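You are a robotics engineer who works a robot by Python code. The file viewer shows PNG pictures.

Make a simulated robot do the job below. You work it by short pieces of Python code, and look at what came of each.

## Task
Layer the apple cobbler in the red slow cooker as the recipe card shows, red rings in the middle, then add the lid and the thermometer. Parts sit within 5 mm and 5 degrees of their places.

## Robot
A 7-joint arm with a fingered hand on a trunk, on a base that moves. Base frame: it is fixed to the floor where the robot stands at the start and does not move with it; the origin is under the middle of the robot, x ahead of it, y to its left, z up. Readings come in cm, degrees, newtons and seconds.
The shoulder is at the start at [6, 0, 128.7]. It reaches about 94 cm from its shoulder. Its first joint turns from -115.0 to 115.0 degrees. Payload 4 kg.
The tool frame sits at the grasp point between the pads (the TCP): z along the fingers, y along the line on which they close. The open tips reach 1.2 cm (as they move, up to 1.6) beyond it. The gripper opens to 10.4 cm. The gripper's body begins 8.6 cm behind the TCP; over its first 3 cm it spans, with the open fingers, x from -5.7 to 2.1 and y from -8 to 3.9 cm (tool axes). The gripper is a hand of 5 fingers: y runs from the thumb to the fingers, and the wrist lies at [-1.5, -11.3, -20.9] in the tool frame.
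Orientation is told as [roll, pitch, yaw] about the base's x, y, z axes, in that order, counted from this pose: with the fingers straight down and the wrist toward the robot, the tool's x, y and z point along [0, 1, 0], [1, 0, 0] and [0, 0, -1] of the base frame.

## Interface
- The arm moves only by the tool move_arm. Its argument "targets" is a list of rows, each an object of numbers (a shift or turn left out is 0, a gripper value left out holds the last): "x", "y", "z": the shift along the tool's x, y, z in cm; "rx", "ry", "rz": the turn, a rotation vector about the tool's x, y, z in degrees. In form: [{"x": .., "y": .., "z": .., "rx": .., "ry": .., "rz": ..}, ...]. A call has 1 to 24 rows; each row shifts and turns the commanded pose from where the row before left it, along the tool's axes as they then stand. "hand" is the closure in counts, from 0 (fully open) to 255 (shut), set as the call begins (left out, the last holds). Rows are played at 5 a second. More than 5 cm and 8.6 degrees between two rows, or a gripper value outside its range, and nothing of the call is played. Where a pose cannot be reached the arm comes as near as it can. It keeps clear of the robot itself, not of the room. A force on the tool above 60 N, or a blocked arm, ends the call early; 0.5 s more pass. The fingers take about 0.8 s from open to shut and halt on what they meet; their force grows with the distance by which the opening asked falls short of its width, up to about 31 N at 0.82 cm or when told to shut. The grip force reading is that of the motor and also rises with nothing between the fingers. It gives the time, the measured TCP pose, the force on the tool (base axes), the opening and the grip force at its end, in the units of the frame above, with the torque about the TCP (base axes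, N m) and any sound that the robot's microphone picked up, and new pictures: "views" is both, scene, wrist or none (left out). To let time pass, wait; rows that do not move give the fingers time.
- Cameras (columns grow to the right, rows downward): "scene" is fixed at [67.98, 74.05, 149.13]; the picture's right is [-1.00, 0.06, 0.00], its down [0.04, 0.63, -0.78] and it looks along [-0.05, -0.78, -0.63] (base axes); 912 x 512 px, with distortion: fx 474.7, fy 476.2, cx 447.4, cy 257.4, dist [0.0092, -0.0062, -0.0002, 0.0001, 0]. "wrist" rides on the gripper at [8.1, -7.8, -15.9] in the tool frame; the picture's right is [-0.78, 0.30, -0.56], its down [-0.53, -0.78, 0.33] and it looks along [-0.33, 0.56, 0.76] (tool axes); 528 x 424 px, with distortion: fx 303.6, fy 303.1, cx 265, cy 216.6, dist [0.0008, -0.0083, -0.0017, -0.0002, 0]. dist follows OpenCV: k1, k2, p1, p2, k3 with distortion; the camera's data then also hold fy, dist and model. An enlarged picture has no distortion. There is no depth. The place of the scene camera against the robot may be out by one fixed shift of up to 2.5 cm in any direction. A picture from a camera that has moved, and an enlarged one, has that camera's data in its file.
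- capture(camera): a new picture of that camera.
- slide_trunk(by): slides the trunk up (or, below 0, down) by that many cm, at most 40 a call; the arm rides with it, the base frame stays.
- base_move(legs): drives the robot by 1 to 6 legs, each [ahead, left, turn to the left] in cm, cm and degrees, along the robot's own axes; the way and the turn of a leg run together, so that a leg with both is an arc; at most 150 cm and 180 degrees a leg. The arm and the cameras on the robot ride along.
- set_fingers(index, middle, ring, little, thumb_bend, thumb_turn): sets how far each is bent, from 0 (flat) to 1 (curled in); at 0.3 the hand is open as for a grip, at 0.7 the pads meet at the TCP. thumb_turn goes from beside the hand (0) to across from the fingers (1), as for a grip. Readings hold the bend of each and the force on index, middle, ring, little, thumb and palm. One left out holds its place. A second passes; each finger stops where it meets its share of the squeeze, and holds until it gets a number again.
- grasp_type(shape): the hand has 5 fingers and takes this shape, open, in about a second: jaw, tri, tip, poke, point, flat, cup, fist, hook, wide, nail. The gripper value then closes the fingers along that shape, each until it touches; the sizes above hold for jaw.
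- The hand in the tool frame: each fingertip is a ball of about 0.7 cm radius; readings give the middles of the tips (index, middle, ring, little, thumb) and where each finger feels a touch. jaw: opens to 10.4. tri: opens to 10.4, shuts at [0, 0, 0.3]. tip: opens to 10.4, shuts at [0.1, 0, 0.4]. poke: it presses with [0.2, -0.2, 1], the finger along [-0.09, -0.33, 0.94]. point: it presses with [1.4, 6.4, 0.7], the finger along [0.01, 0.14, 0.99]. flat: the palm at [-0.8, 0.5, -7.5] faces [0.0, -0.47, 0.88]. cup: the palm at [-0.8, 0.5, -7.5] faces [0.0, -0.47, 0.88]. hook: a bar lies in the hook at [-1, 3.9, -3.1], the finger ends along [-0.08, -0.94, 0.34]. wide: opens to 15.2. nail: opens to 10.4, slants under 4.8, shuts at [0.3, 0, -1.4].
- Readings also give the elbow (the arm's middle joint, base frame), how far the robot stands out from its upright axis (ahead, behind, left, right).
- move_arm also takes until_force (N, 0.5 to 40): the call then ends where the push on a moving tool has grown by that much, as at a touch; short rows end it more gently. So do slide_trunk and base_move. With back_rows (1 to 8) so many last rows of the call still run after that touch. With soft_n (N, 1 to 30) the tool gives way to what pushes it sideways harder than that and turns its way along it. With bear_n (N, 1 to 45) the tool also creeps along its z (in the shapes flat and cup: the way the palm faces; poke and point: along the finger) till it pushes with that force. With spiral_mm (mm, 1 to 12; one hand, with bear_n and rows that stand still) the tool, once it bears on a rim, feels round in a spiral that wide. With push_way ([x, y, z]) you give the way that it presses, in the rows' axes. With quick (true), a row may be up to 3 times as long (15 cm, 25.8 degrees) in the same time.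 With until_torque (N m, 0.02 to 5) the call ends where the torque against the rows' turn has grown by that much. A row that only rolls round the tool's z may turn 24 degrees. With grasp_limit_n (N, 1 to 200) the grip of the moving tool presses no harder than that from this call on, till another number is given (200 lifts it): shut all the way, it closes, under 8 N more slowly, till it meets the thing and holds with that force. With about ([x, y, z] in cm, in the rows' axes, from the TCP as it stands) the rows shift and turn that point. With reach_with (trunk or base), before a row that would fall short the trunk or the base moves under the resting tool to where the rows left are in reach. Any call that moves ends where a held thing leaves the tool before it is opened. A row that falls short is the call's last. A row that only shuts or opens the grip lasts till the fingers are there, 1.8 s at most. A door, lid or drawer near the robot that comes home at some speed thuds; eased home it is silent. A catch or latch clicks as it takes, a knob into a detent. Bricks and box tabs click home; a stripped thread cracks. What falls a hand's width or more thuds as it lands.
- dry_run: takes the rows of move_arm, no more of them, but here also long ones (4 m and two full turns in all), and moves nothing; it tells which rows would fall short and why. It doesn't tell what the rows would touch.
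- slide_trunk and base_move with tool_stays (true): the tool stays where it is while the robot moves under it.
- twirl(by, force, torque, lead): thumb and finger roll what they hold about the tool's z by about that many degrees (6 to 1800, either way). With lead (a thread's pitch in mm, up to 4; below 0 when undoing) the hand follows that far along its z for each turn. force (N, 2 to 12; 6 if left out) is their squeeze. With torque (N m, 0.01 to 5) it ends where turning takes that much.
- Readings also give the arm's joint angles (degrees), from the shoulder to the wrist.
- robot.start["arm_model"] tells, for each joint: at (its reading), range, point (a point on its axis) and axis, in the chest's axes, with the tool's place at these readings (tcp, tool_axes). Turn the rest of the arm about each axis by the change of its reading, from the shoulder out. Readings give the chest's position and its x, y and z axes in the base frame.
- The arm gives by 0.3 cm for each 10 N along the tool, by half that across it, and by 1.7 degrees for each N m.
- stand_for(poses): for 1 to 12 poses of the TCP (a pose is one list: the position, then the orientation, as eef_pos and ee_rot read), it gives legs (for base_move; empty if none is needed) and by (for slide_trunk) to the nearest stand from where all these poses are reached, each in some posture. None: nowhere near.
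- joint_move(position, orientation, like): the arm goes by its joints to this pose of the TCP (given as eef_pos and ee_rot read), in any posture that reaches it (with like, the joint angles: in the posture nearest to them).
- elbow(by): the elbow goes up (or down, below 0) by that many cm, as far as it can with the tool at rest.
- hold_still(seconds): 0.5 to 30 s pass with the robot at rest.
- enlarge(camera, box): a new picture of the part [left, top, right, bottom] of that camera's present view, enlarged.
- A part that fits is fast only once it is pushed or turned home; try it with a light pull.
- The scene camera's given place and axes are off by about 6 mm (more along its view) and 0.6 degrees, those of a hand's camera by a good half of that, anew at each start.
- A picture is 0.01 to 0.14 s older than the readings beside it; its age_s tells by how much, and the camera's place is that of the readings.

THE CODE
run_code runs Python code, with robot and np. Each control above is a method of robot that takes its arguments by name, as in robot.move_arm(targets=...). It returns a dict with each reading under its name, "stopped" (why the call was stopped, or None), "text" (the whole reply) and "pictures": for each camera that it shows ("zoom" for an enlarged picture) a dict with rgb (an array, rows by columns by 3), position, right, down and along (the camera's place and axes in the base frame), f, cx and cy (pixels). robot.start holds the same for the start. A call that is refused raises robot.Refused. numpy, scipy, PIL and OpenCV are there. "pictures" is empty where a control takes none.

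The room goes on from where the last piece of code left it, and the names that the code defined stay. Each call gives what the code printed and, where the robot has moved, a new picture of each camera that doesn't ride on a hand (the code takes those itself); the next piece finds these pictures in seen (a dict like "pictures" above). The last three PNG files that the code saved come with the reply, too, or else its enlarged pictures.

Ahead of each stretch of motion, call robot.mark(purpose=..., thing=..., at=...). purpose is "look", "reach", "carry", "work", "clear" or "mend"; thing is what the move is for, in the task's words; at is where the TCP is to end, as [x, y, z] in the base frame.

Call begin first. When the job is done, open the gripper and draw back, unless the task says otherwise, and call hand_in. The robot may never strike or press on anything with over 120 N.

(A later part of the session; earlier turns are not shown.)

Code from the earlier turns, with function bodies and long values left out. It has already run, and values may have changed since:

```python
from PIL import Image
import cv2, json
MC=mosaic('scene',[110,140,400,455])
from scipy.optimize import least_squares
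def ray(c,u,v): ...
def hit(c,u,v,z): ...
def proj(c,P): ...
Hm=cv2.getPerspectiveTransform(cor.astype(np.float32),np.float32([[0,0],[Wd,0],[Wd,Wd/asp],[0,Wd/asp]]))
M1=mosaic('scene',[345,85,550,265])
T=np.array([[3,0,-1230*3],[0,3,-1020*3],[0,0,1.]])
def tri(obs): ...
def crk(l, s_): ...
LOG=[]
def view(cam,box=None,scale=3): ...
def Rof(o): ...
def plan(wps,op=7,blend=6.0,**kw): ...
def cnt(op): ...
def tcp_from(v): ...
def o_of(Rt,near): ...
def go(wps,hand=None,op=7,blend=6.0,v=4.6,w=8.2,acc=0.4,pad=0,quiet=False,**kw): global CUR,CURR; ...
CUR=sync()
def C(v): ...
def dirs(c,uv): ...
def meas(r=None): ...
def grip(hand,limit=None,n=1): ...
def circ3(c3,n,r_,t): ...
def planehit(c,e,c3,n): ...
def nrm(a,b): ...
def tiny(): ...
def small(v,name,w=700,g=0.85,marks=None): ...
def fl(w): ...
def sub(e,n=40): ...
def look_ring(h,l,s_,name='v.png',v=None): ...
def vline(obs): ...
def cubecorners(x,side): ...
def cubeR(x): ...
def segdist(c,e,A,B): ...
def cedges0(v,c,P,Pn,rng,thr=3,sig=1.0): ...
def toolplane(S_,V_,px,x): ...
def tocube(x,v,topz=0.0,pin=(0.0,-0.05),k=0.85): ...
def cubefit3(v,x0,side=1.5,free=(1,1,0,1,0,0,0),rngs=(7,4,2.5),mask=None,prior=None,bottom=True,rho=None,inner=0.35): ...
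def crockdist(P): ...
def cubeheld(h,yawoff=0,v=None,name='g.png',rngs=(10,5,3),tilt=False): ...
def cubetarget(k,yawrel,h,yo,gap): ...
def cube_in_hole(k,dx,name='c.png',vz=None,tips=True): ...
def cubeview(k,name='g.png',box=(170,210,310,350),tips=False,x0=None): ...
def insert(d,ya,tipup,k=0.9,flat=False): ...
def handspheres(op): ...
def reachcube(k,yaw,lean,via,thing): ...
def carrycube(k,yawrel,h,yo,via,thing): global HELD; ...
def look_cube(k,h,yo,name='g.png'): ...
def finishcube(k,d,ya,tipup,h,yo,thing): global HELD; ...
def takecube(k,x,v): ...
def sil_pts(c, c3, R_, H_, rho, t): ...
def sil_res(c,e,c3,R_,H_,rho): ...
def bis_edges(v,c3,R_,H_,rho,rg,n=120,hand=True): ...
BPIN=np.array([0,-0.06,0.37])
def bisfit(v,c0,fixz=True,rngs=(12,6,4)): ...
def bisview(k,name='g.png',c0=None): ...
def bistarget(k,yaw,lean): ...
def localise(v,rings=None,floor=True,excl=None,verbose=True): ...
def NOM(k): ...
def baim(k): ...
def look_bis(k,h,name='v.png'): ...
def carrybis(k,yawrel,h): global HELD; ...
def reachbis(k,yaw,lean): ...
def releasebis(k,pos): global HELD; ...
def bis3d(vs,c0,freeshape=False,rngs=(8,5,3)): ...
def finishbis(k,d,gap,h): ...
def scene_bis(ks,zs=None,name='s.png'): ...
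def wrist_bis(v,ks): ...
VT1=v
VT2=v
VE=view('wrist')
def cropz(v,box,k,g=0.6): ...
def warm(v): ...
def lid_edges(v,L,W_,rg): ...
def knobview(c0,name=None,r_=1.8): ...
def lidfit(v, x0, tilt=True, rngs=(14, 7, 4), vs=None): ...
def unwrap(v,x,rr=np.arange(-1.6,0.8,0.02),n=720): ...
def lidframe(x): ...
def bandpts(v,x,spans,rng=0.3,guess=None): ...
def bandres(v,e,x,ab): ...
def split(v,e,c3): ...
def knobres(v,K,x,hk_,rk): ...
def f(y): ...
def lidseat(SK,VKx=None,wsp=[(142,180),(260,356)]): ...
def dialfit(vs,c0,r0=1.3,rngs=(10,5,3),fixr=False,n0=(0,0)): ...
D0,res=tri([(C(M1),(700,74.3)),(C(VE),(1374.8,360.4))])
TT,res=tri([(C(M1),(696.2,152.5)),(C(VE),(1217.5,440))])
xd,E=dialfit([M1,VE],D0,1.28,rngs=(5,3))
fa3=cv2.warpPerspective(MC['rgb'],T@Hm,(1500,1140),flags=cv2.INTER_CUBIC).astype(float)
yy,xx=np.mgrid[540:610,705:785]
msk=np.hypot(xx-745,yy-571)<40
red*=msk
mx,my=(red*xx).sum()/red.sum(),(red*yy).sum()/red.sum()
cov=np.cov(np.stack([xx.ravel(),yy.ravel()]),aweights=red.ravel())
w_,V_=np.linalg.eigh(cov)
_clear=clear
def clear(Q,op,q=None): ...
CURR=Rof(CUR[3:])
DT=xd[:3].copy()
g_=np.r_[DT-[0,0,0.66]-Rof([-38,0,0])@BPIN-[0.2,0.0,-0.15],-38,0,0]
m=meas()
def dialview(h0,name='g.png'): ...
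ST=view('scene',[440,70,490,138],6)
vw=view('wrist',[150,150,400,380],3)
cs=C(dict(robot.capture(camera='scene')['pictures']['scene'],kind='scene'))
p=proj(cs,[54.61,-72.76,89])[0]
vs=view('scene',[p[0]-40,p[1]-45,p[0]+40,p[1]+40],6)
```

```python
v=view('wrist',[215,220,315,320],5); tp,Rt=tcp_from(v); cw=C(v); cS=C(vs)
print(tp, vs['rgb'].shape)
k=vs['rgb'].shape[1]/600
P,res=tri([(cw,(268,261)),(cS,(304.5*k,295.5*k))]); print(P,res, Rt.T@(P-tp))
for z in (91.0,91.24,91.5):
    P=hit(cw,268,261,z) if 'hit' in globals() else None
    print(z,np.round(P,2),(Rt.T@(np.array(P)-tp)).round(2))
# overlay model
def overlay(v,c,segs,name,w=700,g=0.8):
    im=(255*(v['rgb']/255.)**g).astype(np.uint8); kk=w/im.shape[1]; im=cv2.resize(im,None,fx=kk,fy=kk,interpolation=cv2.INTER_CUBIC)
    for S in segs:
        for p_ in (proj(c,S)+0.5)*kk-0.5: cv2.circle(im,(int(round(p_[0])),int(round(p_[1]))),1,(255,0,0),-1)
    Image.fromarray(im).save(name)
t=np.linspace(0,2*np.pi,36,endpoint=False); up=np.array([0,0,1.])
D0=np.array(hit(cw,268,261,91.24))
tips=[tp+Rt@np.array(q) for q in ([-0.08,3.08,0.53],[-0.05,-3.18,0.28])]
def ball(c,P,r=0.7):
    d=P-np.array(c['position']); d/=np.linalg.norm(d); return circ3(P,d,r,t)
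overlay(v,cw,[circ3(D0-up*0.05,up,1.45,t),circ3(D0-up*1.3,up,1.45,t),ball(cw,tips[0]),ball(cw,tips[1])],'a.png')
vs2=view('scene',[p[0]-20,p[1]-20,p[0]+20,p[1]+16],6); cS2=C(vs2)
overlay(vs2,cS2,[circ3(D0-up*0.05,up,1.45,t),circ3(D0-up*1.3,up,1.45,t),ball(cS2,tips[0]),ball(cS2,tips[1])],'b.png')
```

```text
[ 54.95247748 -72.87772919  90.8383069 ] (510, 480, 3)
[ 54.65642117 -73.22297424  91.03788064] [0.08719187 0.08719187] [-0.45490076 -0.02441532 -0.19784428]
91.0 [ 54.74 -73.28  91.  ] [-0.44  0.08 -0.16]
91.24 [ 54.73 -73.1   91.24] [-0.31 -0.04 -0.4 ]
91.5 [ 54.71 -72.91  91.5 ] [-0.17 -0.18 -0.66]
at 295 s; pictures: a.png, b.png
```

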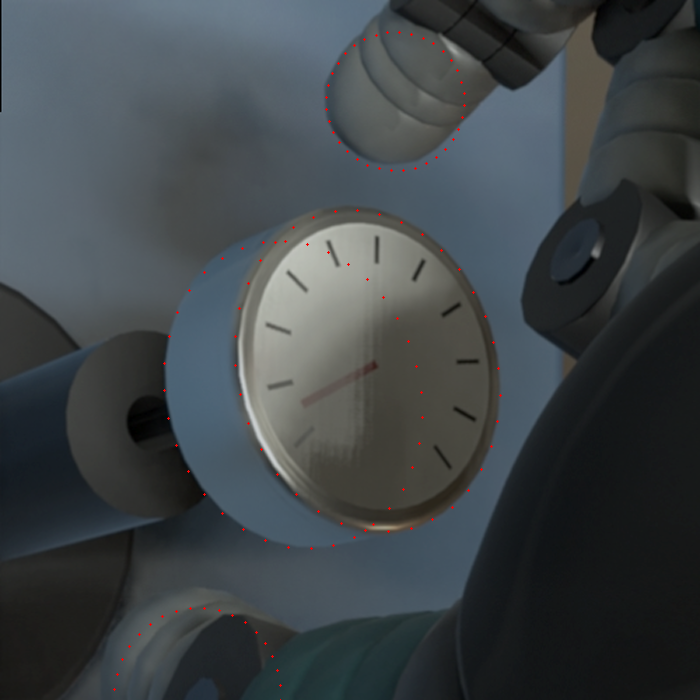

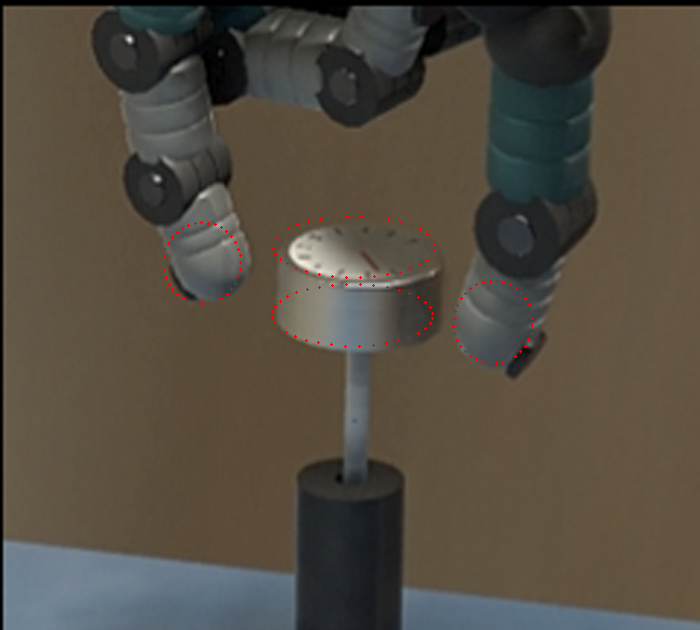

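```python
w=CUR.copy(); w[:3]+=CURR@np.array([-0.2,0,-0.1])
robot.mark(purpose='reach',thing='thermometer',at=[round(float(q),1) for q in w[:3]])
r=go([w],hand=cnt(3.6),op=4,pad=1)
print(meas().round(2))
v=view('wrist',[215,220,315,320],5); tp,Rt=tcp_from(v); cw=C(v)
H=np.array([-0.06,-0.04,-0.28]); D0=tp+Rt@H
tips=[tp+Rt@np.array(q) for q in (r['fingertips'][0],r['fingertips'][4])]; print(r['fingertips'])
overlay(v,cw,[circ3(D0-up*0.05,up,1.45,t),circ3(D0-up*1.3,up,1.45,t),ball(cw,tips[0]),ball(cw,tips[1])],'a.png')
vs2=view('scene',[p[0]-20,p[1]-20,p[0]+20,p[1]+16],6); cS2=C(vs2)
overlay(vs2,cS2,[circ3(D0-up*0.05,up,1.45,t),circ3(D0-up*1.3,up,1.45,t),ball(cS2,tips[0]),ball(cS2,tips[1])],'b.png')
```

```text
rows 2 {'crock': 26.9, 'card': 59.9, 'wall': 12.2}
t: 295.4; stopped: None; eef_pos: [54.87, -72.86, 90.83]; ee_rot: [0.0, 0.5, -37.5]; wrist_force: [0.0, -0.2, 0.4]; opening: 3.4; finger_force: 0.1; finger forces: [0.0, 0.0, 0.0, 0.1, 0.1, 0.1]; fingertips: [[0.2, 2.5, 0.33], [-0.92, -0.4, -4.73], [-2.52, -0.7, -5.66], [-3.71, -0.9, -6.27], [-0.01, -2.62, 0.31]]; joint angles: [65.8, 93.7, 45.4, 30.1, -24.9, 34.8, -42.5]; elbow: [30.58, -38.63, 126.19]
cam-cmd [ 0.54  0.1  -0.41  0.41 -0.08  0.49] eef-cmd [ 0.53  0.09 -0.37  0.5   0.    0.5 ]
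[ 54.87 -72.86  90.81 -37.56  -0.05   0.5 ]
[[0.2, 2.5, 0.33], [-0.92, -0.4, -4.73], [-2.52, -0.7, -5.66], [-3.71, -0.9, -6.27], [-0.01, -2.62, 0.31]]
at 295 s; pictures: scene, a.png, b.png
```

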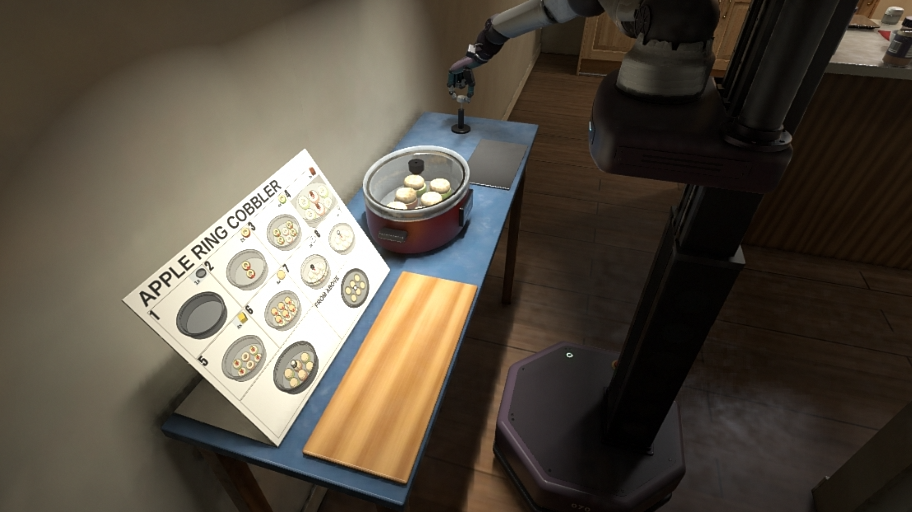

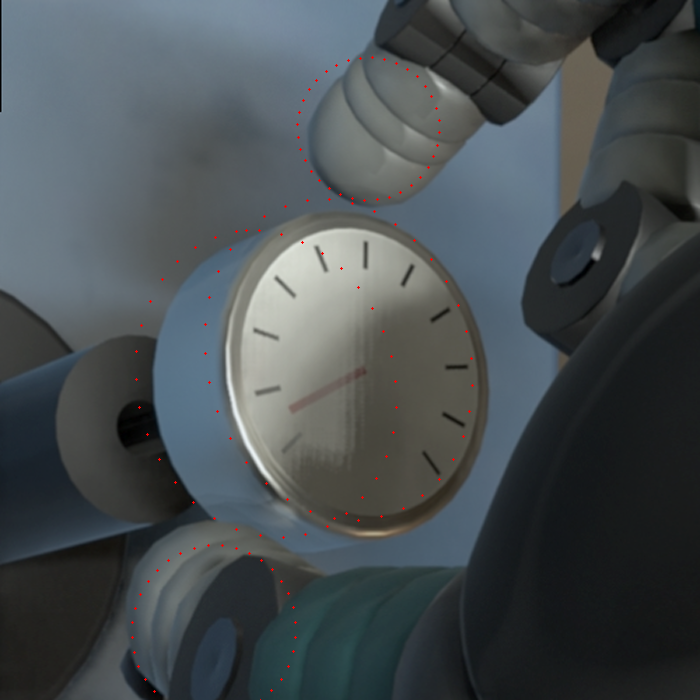

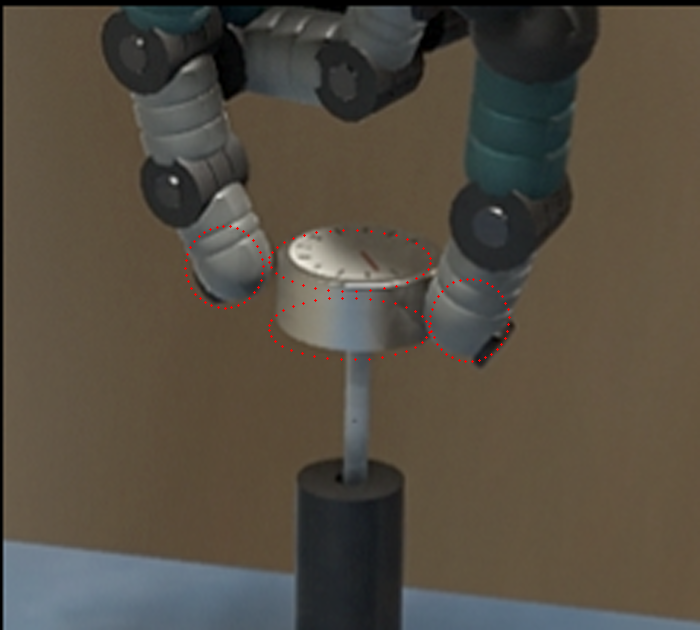

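```python
for z in (-0.2,-0.3,-0.4,-0.5):
    Ph=planehit(cw,np.array([[261.4,265.]]),tp+Rt@np.array([0,0,z]),Rt[:,2])[0]; print(z,(Rt.T@(Ph-tp)).round(2))
H=Rt.T@(planehit(cw,np.array([[261.4,265.]]),tp+Rt@np.array([0,0,-0.42]),Rt[:,2])[0]-tp); D0=tp+Rt@H
ft=np.array([robot.hold_still.__name__ and r['fingertips']][0])
tips=[tp+Rt@np.array(q) for q in ([0,2.5,0.42],[-0.01,-2.62,0.31])]
overlay(v,cw,[circ3(D0-up*0.08,up,1.45,t),circ3(D0-up*1.3,up,1.45,t),ball(cw,tips[0]),ball(cw,tips[1])],'a.png')
print(BPIN)
```

```text
-0.2 [-0.35 -0.04 -0.2 ]
-0.3 [-0.29 -0.09 -0.3 ]
-0.4 [-0.24 -0.14 -0.4 ]
-0.5 [-0.19 -0.19 -0.5 ]
[ 0.   -0.06  0.37]
at 295 s; pictures: a.png
```

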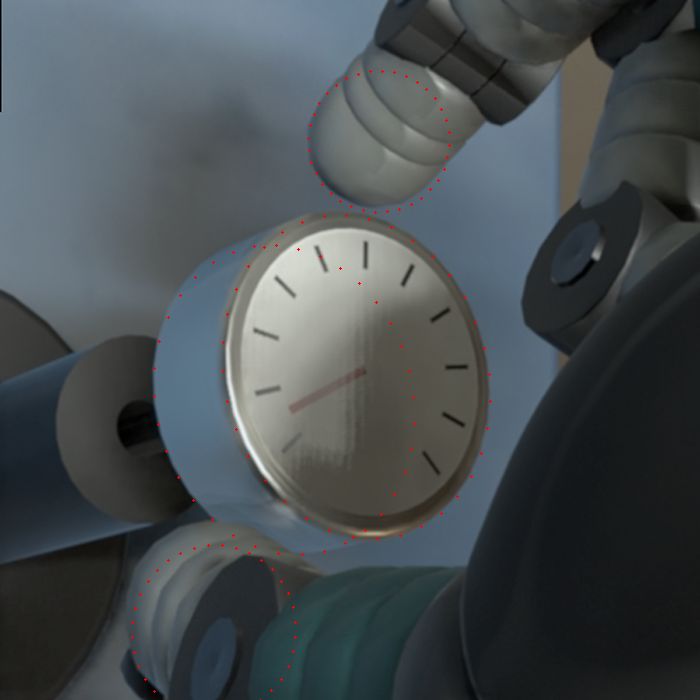

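```python
r=grip(255,10,n=2)
print(r['text'])
v=view('wrist',[215,220,315,320],5); tp,Rt=tcp_from(v); cw=C(v)
small(v,'a.png',700,g=0.8)
vs2=view('scene',[p[0]-20,p[1]-20,p[0]+20,p[1]+40],6); small(vs2,'b.png',480)
```

```text
t: 297.1; stopped: None; eef_pos: [54.87, -72.88, 90.84]; ee_rot: [-0.1, 0.4, -37.5]; wrist_force: [0.1, 0.2, -0.4]; opening: 2.18; finger_force: 9.8; finger forces: [9.5, 0.0, 0.1, 0.0, 9.2, 0.1]; fingertips: [[-0.02, 1.65, 0.45], [-0.86, -0.4, -5.7], [-2.48, -0.61, -6.43], [-3.74, -0.57, -6.87], [-0.01, -2.16, 0.29]]; joint angles: [65.8, 93.7, 45.4, 30.1, -24.9, 34.8, -42.6]; elbow: [30.58, -38.63, 126.19]
t: 297.1
eef_pos: [54.87, -72.88, 90.84]
ee_rot: [-0.1, 0.4, -37.5]
wrist_force: [0.1, 0.2, -0.4]
mean force: [0.21, -0.08, 0.09]
moment: [-0.03, -0.03, -0.01]
opening: 2.18
finger_force: 9.8
shape: tip
bend: [0.61, 1.0, 1.0, 1.0, 0.6, 1.0]
finger forces: [9.5, 0.0, 0.1, 0.0, 9.2, 0.1]
fingertips: [[-0.02, 1.65, 0.45], [-0.86, -0.4, -5.7], [-2.48, -0.61, -6.43], [-3.74, -0.57, -6.87], [-0.01, -2.16, 0.29]]
touch: [[-0.08, 1.35, 0.49], -, -, -, [-0.08, -1.56, 0.3]]
joint angles: [65.8, 93.7, 45.4, 30.1, -24.9, 34.8, -42.6]
elbow: [30.58, -38.63, 126.19]
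joints allow a turn about the tool's z of: [90.0, -10.0]
trunk travel left (down, up): [-86.6, 12.4]
robot x, y, heading: [22.24, -1.87, -19.9]
stands out: [59.5, 27.6, 27.6, 62.4]
chest position: [22.16, -2.07, 128.51]
chest axes: [[0.9407, -0.3392, -0.0014], [0.3392, 0.9407, 0.0015], [0.0008, -0.0019, 1.0]]
at 297 s; pictures: scene, a.png, b.png
```

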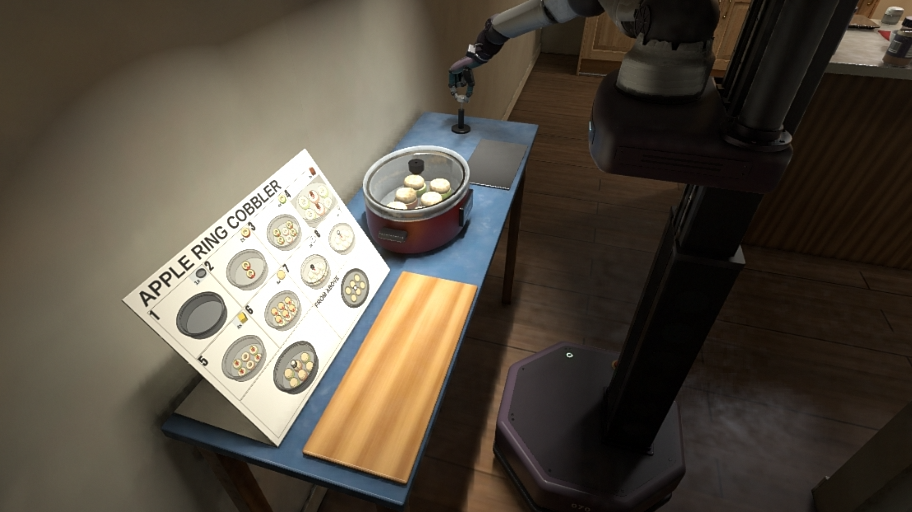

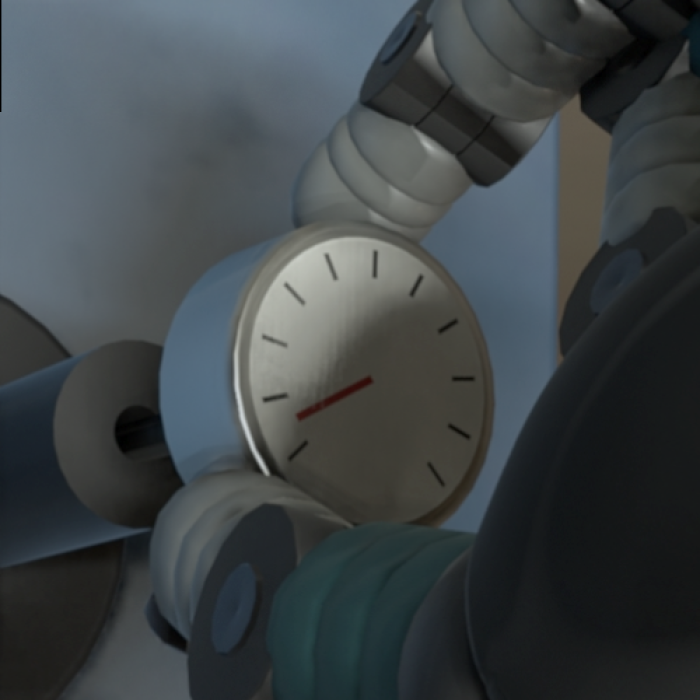

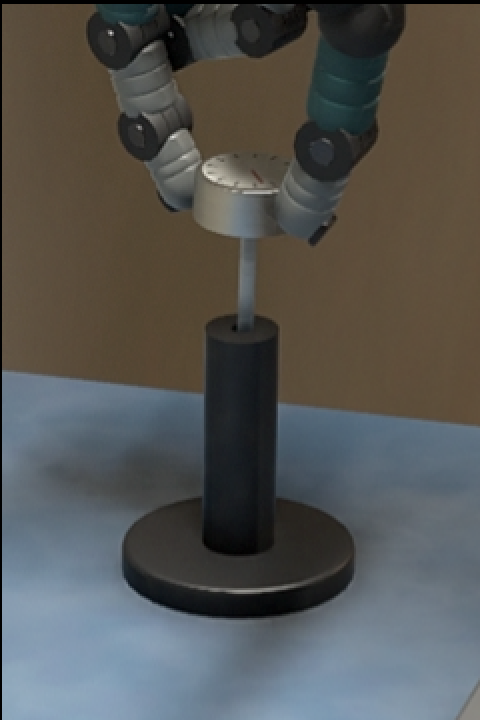

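```python
robot.mark(purpose='carry',thing='thermometer',at=[69.1,-22.3,96.9])
r=robot.slide_trunk(by=10.5,until_force=3); LOG.append(r); print(r['text'])
vs2=view('scene',[p[0]-30,p[1]-60,p[0]+30,p[1]+40],6); small(vs2,'b.png',480)
v=view('wrist',[150,150,400,380],3); small(v,'a.png',750)
```

```text
t: 304.2
eef_pos: [54.72, -73.03, 101.28]
ee_rot: [0.0, 0.4, -37.5]
wrist_force: [-0.5, -0.3, -0.7]
moment: [0.0, -0.02, -0.01]
opening: 2.32
finger_force: 10.3
shape: tip
bend: [0.62, 1.0, 1.0, 1.0, 0.6, 1.0]
finger forces: [10.0, 0.0, 0.0, 0.0, 10.0, 0.0]
fingertips: [[0.07, 1.73, 0.36], [-0.75, -0.23, -5.92], [-2.42, -0.41, -6.5], [-3.71, -0.67, -7.11], [0.1, -2.12, 0.28]]
touch: [[-0.03, 1.3, 0.4], -, -, -, [-0.03, -1.62, 0.3]]
joint angles: [66.1, 93.5, 46.0, 30.4, -25.8, 34.9, -42.2]
elbow: [29.94, -38.48, 136.71]
trunk travel left (down, up): [-97.1, 1.9]
robot x, y, heading: [22.24, -1.87, -19.9]
stands out: [59.5, 27.6, 27.6, 62.5]
chest position: [22.2, -2.0, 138.91]
chest axes: [[0.9407, -0.3393, -0.0013], [0.3393, 0.9407, 0.0015], [0.0007, -0.0019, 1.0]]
at 304 s; pictures: scene, b.png, a.png
```

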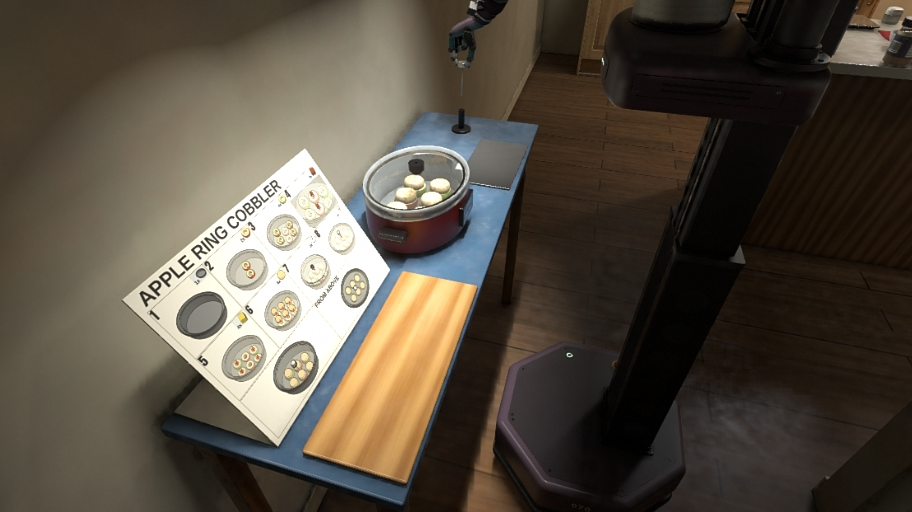

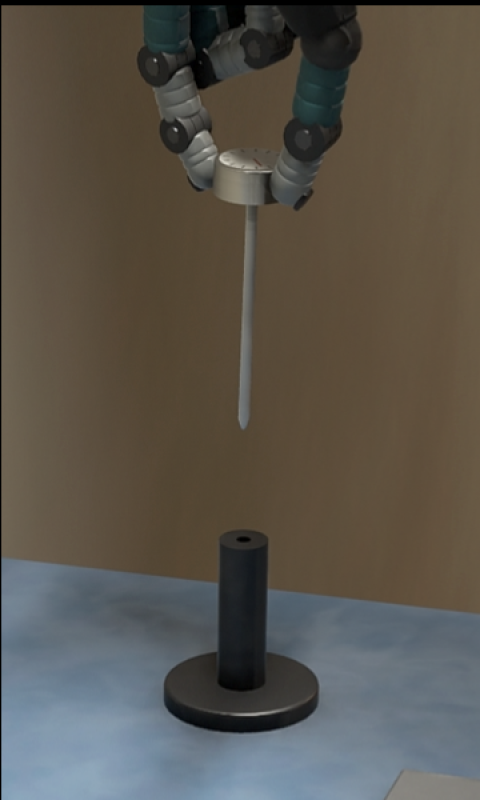

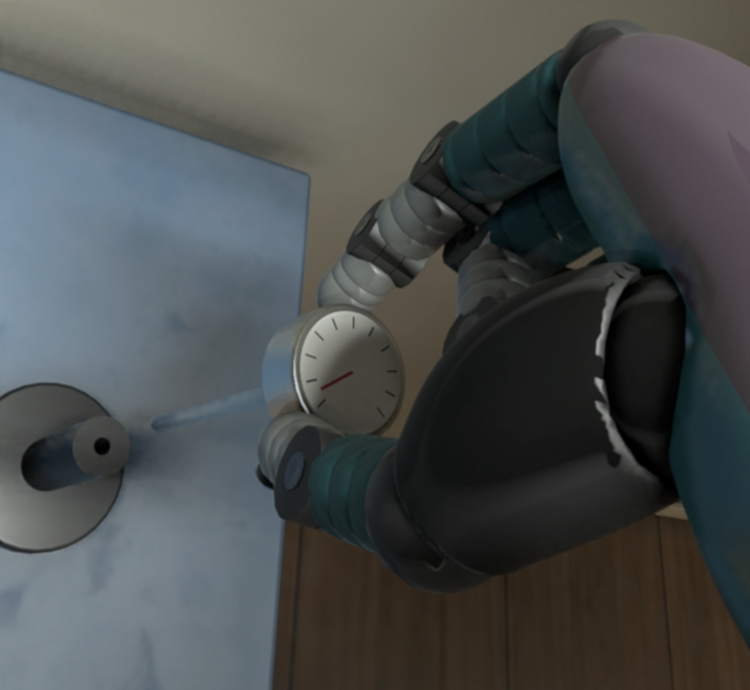

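```python
CUR[2]+=10.45
v=view('wrist',[180,230,310,320],6); tp,Rt=tcp_from(v); cw=C(v); small(v,'a.png',780,g=0.8)
print(v['rgb'].shape, vs2['rgb'].shape, tp, o_of(Rt,-38))
k=vs2['rgb'].shape[1]/480; cS2=C(vs2)
vv=dict(v); 
tipw=((152/3+150-180)*6,(427/3+150-230)*6)
P,res=tri([(cw,tipw),(cS2,(243*k,429*k))]); print('tip',P,res,Rt.T@(P-tp))
P2,res=tri([(cw,((353/3+150-180)*6,(372/3+150-230)*6)),(cS2,(253.5*k,157.5*k))]); print('dial',P2,res,Rt.T@(P2-tp))
P3,res=tri([(cw,((102/3+150-180)*6,(446/3+150-230)*6)),(cS2,(243.5*k,539*k))]); print('tube',P3,res)
```

```text
(540, 780, 3) (600, 360, 3) [ 54.92735239 -73.07758903 101.38488335] [-37.50274086  -0.08379685   0.42193604]
tip [ 54.75477044 -73.14231767  91.31244444] [0.10262967 0.10262967] [-0.14168717 -0.02332791 10.07310183]
dial [ 54.50997211 -73.31068134 101.59119357] [0.11010465 0.11010465] [-0.4393199  -0.19072086 -0.20426897]
tube [ 54.67805223 -73.23124381  86.81203667] [0.12225981 0.12225981]
at 304 s; pictures: a.png
```

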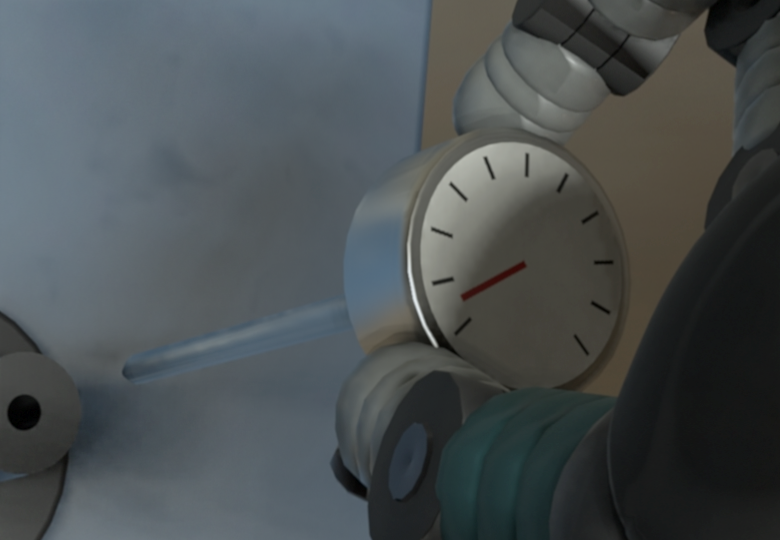

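```python
def intool(v,px,z):
    tp,Rt=tcp_from(v); return Rt.T@(planehit(C(v),np.array([px],float),tp+Rt@np.array([0,0,z]),Rt[:,2])[0]-tp)
for z in (-0.3,-0.42,-0.5): print(z,intool(v,(525,264),z).round(2),intool(v,(123,372),z+10.28).round(2))
HD=intool(v,(525,264),-0.42); HT=intool(v,(123,372),9.86); NE=intool(v,(463,298),-0.42)-HD
D0=tp+Rt@HD; ax=Rt@(HT-HD); ax/=np.linalg.norm(ax)
overlay(v,cw,[circ3(D0+ax*0.08,-ax,1.45,t),circ3(D0+ax*1.3,-ax,1.45,t),np.array([D0+ax*s for s in np.linspace(1.3,10.28,20)])],'a.png',780)
n_=Rt@NE; print('needle now',np.degrees(np.arctan2(n_[1],n_[0])))
def f(o):
    R_=Rof(o); a=R_@(HT-HD); n_=R_@NE
    return [a[0],a[1],(np.degrees(np.arctan2(n_[1],n_[0]))-97)*0.1]
so=least_squares(f,[-44,0,0]); OT=so.x; print('orientation',OT.round(2))
KH=np.r_[crk(0.07,0.08),96.03]
WT=np.r_[KH+[0,0,1.3]-Rof(OT)@HT,OT]; print(WT.round(2),HD.round(2),HT.round(2))
```

```text
-0.3 [-0.33 -0.14 -0.3 ] [-0.04  0.06  9.98]
-0.42 [-0.27 -0.2  -0.42] [0.   0.02 9.86]
-0.5 [-0.22 -0.24 -0.5 ] [ 0.03 -0.    9.78]
needle now 103.58550900149797
orientation [-44.07  -1.49   1.24]
[ 69.38 -22.23 107.18 -44.07  -1.49   1.24] [-0.27 -0.2  -0.42] [0.   0.02 9.86]
at 304 s; pictures: a.png
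```

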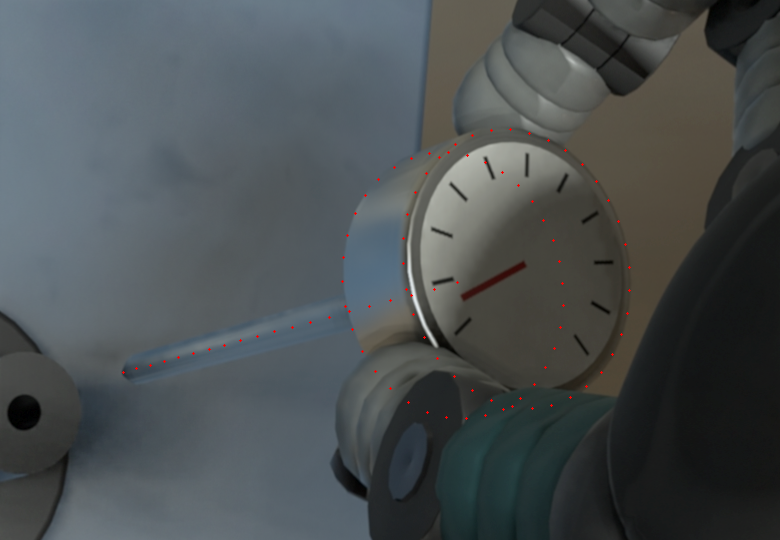

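```python
wps=[[59.5,-55,108.5,-40,-0.5,0.4,12],np.r_[WT[:2],109.6,OT,3.0],WT]
Q,rows=plan(wps,op=3,v=4.0)
print(np.round([q[:3]+Rof(q[3:])@HT for q in Q],1))
print(robot.dry_run(targets=rows)['text'])
```

```text
rows 17 clear {'crock': 14.9, 'card': 21.9, 'wall': 12.4}
[[ 54.7 -71.9  92.2]
 [ 55.3 -69.5  93.1]
 [ 56.3 -66.1  94.4]
 [ 57.3 -62.6  95.7]
 [ 58.3 -59.   96.7]
 [ 59.3 -55.4  97.6]
 [ 60.4 -51.8  98.3]
 [ 61.5 -48.1  98.7]
 [ 62.5 -44.5  99. ]
 [ 63.6 -40.8  99.1]
 [ 64.7 -37.1  99.2]
 [ 65.8 -33.4  99.4]
 [ 66.9 -29.7  99.5]
 [ 67.9 -26.1  99.6]
 [ 68.7 -23.4  99.4]
 [ 69.1 -22.3  98.1]
 [ 69.1 -22.3  97.3]]
every row is in reach
fingertips at the last pose, as now bent (base frame): [[70.8, -23.2, 106.6], [69.1, -22.6, 113.0], [67.8, -23.7, 113.6], [66.8, -24.4, 114.2], [68.1, -20.6, 106.8]]
at 304 s; pictures: scene
```

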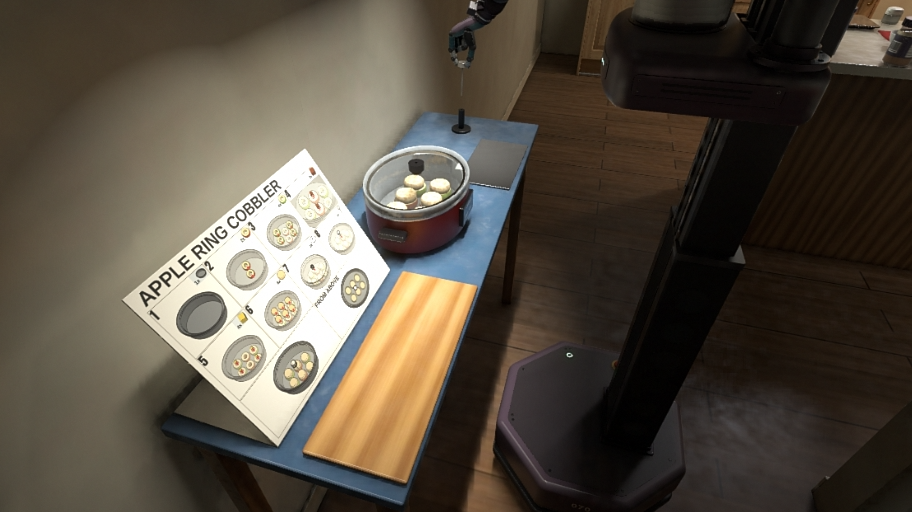

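```python
import re,json
d=robot.dry_run(targets=[{}])['text']; print(d)
FT=np.array(json.loads(d.split('frame): ')[1].split('\n')[0])); FH=np.array(LOG[-1]['fingertips'])
off=(FT-(CUR[:3]+FH@CURR.T)); print(off.round(2),off.mean(0).round(2))
```

```text
every row is in reach
fingertips at the last pose, as now bent (base frame): [[56.2, -73.9, 101.0], [54.2, -73.5, 107.3], [53.0, -74.7, 107.9], [52.1, -75.5, 108.5], [53.2, -71.6, 101.1]]
[[ 0.46  0.06 -0.29]
 [ 0.51 -0.1  -0.27]
 [ 0.48 -0.09 -0.25]
 [ 0.58 -0.04 -0.26]
 [ 0.47 -0.03 -0.27]] [ 0.5  -0.04 -0.27]
at 304 s; pictures: scene
```

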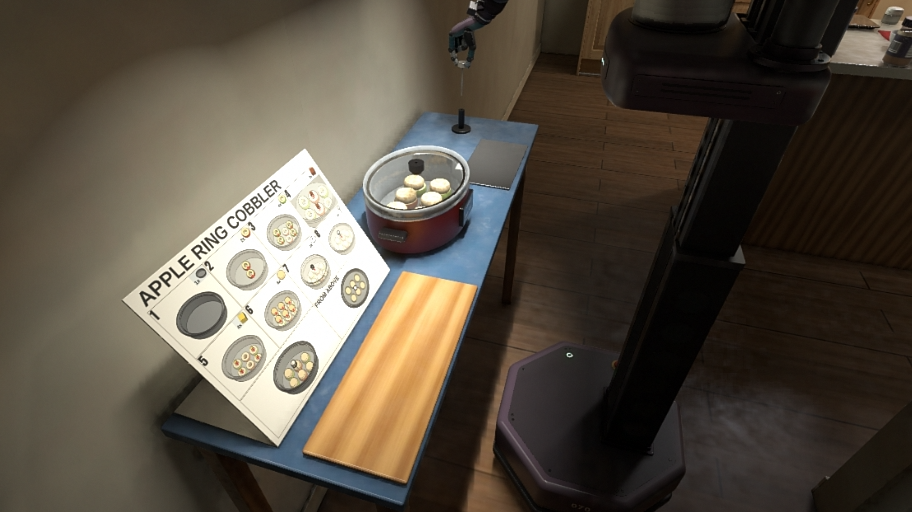

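```python
CUR=np.r_[CUR[:3]+off.mean(0),-37.5,-0.03,0.42]; CURR=Rof(CUR[3:]); print(CUR.round(2))
Q,rows=plan(wps,op=3,v=4.0)
d=robot.dry_run(targets=rows)['text']; FT=np.array(json.loads(d.split('frame): ')[1].split('\n')[0]))
off2=(FT-(WT[:3]+FH@Rof(OT).T)).mean(0); print(off2.round(2))
assert np.linalg.norm(off2)<0.25
r=go(wps,op=3,v=4.0,pad=1)
w=meas()
v=view('wrist',[160,230,310,330],6); small(v,'a.png',900,g=0.8)
SK=view('scene',[395,100,440,180],6); small(SK,'b.png',450,g=0.7)
```

```text
[ 54.83 -72.99 101.38 -37.5   -0.03   0.42]
rows 17 clear {'crock': 14.9, 'card': 21.9, 'wall': 11.9}
[ 0.09  0.01 -0.  ]
rows 18 {'crock': 14.9, 'card': 21.9, 'wall': 11.9}
t: 308.8; stopped: None; eef_pos: [69.55, -22.11, 107.32]; ee_rot: [-1.3, 1.2, -44.4]; wrist_force: [0.0, -0.7, 0.1]; opening: 2.33; finger_force: 10.3; finger forces: [9.6, 0.0, 0.0, 0.1, 9.8, 0.0]; fingertips: [[0.07, 1.73, 0.36], [-0.75, -0.23, -5.92], [-2.42, -0.41, -6.5], [-3.71, -0.67, -7.11], [0.1, -2.12, 0.28]]; joint angles: [-12.9, 49.0, -13.6, 117.1, 27.7, -18.2, 1.9]; elbow: [53.79, -7.18, 161.79]
cam-cmd [ 0.11  0.17  0.1  -0.22  0.11 -0.01] eef-cmd [ 0.17  0.12  0.14 -0.3   0.19 -0.04]
at 309 s; pictures: scene, a.png, b.png
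```

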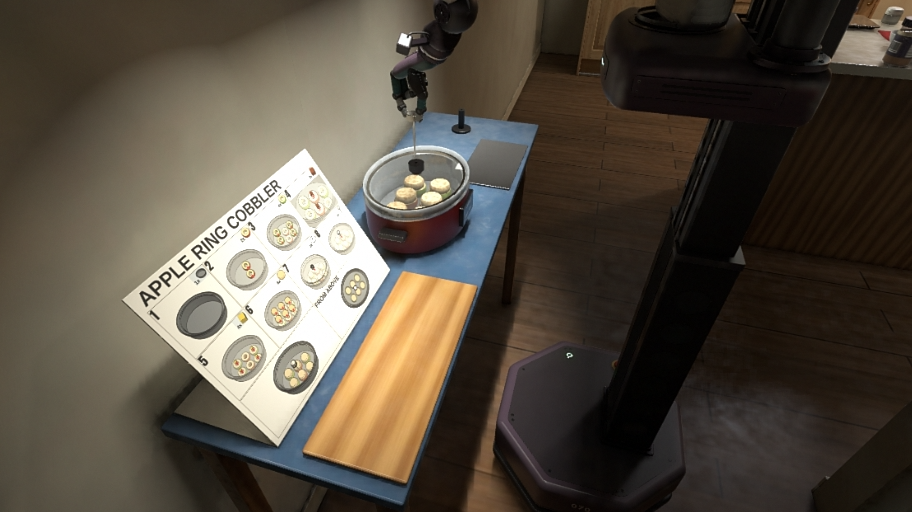

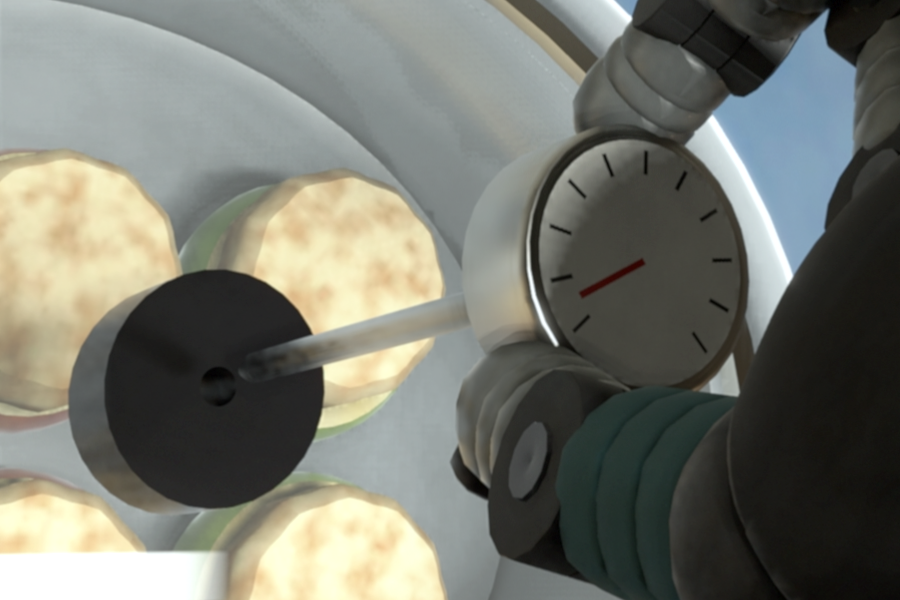

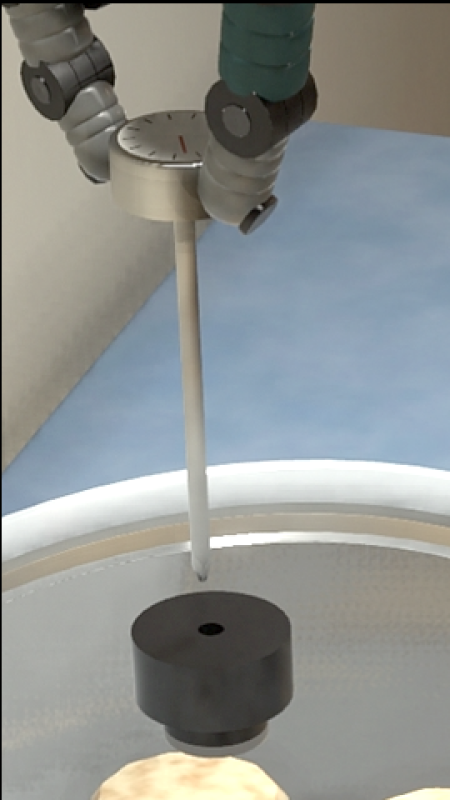

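```python
def shifted(c,px,P):
    c=dict(c); d=ray(c,*px); pos=np.array(c['position']); q=P-pos; c['position']=pos+(q-(q@d)*d); return c
def rel(v,SK,hw,tw,dw,hs,ts,ds):
    k=SK['rgb'].shape[1]/450; S=lambda q:((q[0]+.5)*k-.5,(q[1]+.5)*k-.5)
    cw=shifted(C(v),hw,KH); cs=shifted(C(SK),S(hs),KH)
    print('shifts',(cw['position']-C(v)['position']).round(2),(cs['position']-C(SK)['position']).round(2))
    T,r1=tri([(cw,tw),(cs,S(ts))]); D,r2=tri([(cw,dw),(cs,S(ds))])
    print('tip-hole',(T-KH).round(3),r1.round(3),'dial-hole',(D-KH).round(3),r2.round(3)); return T,D,cw,cs
T,D,cw,cs=rel(v,SK,(218,386),(241,370),(643,262),(211,629),(202,581),(183,136))
z1=view('wrist',[185,278,215,305],6); Image.fromarray(cv2.resize((255*(z1['rgb']/255.)**0.55).astype(np.uint8),None,fx=4,fy=4,interpolation=cv2.INTER_CUBIC)).save('a.png')
z2=view('scene',[405,150,427,170],6); Image.fromarray(cv2.resize((255*(z2['rgb']/255.)**0.7).astype(np.uint8),None,fx=5,fy=5,interpolation=cv2.INTER_CUBIC)).save('b.png')
```

```text
shifts [-0.   -0.01  0.  ] [ 0.03 -0.    0.01]
tip-hole [0.147 0.129 1.263] [0.004 0.004] dial-hole [ 0.089  0.003 11.463] [0.028 0.028]
at 309 s; pictures: a.png, b.png
```

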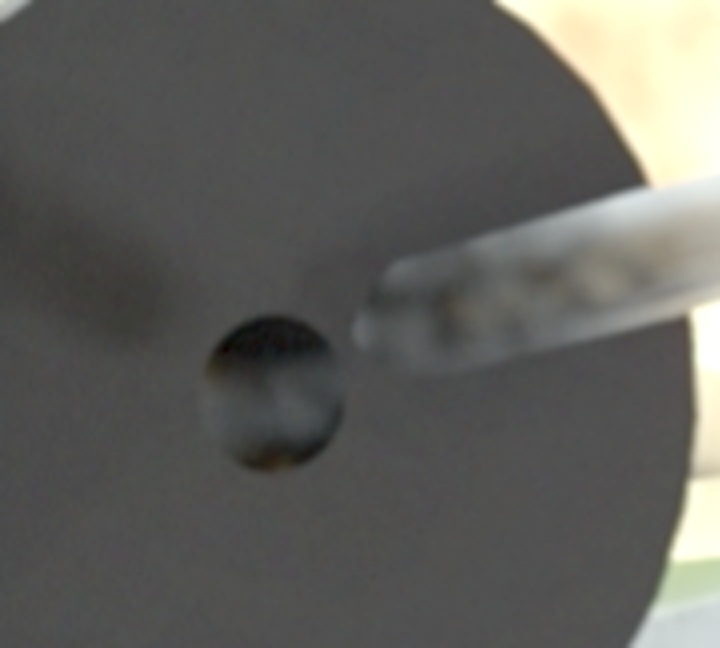

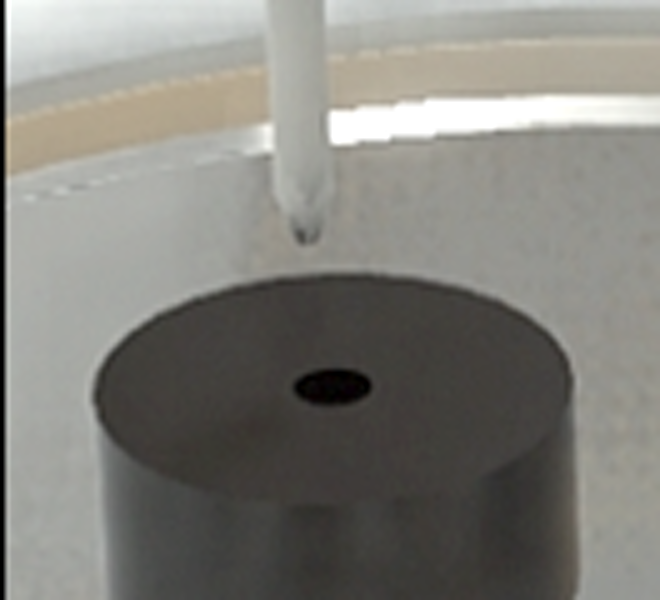

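```python
w=CUR.copy(); w[:3]+=[-0.13,-0.10,-0.85]
r=go([w],op=3,pad=1); meas()
def zz():
    z1=view('wrist',[185,278,215,305],6); Image.fromarray(cv2.resize((255*(z1['rgb']/255.)**0.55).astype(np.uint8),None,fx=4,fy=4,interpolation=cv2.INTER_CUBIC)).save('a.png')
    z2=view('scene',[405,150,427,170],6); Image.fromarray(cv2.resize((255*(z2['rgb']/255.)**0.6).astype(np.uint8),None,fx=5,fy=5,interpolation=cv2.INTER_CUBIC)).save('b.png')
    return z1,z2
z1,z2=zz()
```

```text
rows 3 {'crock': 14.8, 'card': 21.9, 'wall': 15.7}
t: 309.6; stopped: None; eef_pos: [69.55, -22.28, 106.33]; ee_rot: [-1.3, 1.2, -44.3]; wrist_force: [-0.2, -0.3, -0.1]; opening: 2.33; finger_force: 10.1; finger forces: [9.7, 0.1, 0.1, 0.1, 9.8, 0.0]; fingertips: [[0.07, 1.73, 0.36], [-0.75, -0.23, -5.92], [-2.42, -0.41, -6.5], [-3.71, -0.67, -7.11], [0.1, -2.12, 0.28]]; joint angles: [-11.8, 50.4, -12.7, 116.6, 26.9, -19.3, 2.4]; elbow: [54.39, -7.83, 161.17]
cam-cmd [ 0.17  0.03  0.05 -0.06  0.11  0.06] eef-cmd [ 0.3   0.05 -0.   -0.2   0.19 -0.04]
at 310 s; pictures: scene, a.png, b.png
```

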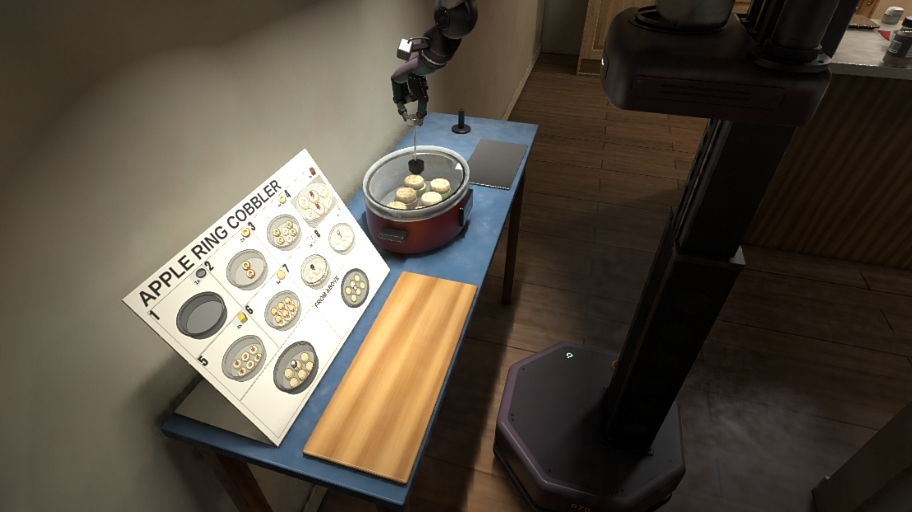

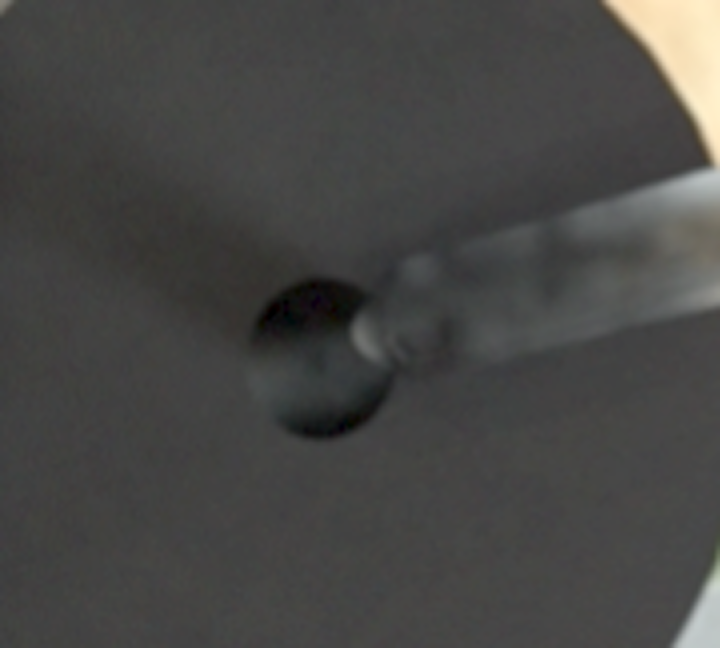

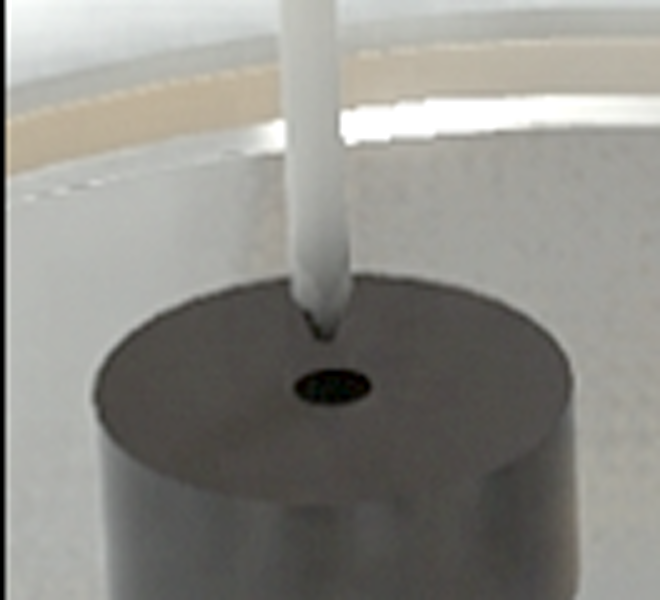

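```python
U=lambda q,k:((q[0]+.5)/k-.5,(q[1]+.5)/k-.5)
cw=shifted(C(z1),U((322,358),4),KH); cs=shifted(C(z2),U((333,386),5),KH)
T,r1=tri([(cw,U((366,333),4)),(cs,U((323,339),5))]); print((T-KH).round(3),r1)
```

```text
[ 0.051 -0.026  0.379] [0.00613174 0.00613174]
at 310 s; pictures: none, as the robot has not moved
```

```python
r=robot.slide_trunk(by=-9.2,until_force=2.5); LOG.append(r); print(r['text'])
v=view('wrist',[190,200,330,350],5); small(v,'a.png',700,g=0.7)
SK=view('scene',[395,135,440,200],6); small(SK,'b.png',540,g=0.7)
```

```text
t: 315.9
eef_pos: [69.39, -22.3, 97.2]
ee_rot: [-1.3, 1.2, -44.4]
wrist_force: [-0.4, 1.9, -0.7]
moment: [0.01, -0.02, 0.02]
opening: 2.34
finger_force: 10.2
shape: tip
bend: [0.62, 1.0, 1.0, 1.0, 0.6, 1.0]
finger forces: [9.5, 0.0, 0.0, 0.1, 10.4, 0.0]
fingertips: [[0.07, 1.73, 0.36], [-0.75, -0.23, -5.92], [-2.42, -0.41, -6.5], [-3.71, -0.67, -7.11], [0.1, -2.12, 0.28]]
touch: [[-0.05, 1.23, 0.42], -, -, -, [0.02, -1.65, 0.35]]
joint angles: [-11.7, 51.1, -12.5, 116.4, 26.6, -19.7, 2.9]
elbow: [54.78, -7.69, 152.09]
trunk travel left (down, up): [-87.9, 11.1]
robot x, y, heading: [22.24, -1.87, -19.9]
stands out: [56.1, 27.6, 27.6, 27.6]
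chest position: [22.23, -1.78, 129.99]
chest axes: [[0.9407, -0.3393, -0.0016], [0.3393, 0.9407, -0.0008], [0.0017, 0.0002, 1.0]]
at 316 s; pictures: scene, a.png, b.png
```

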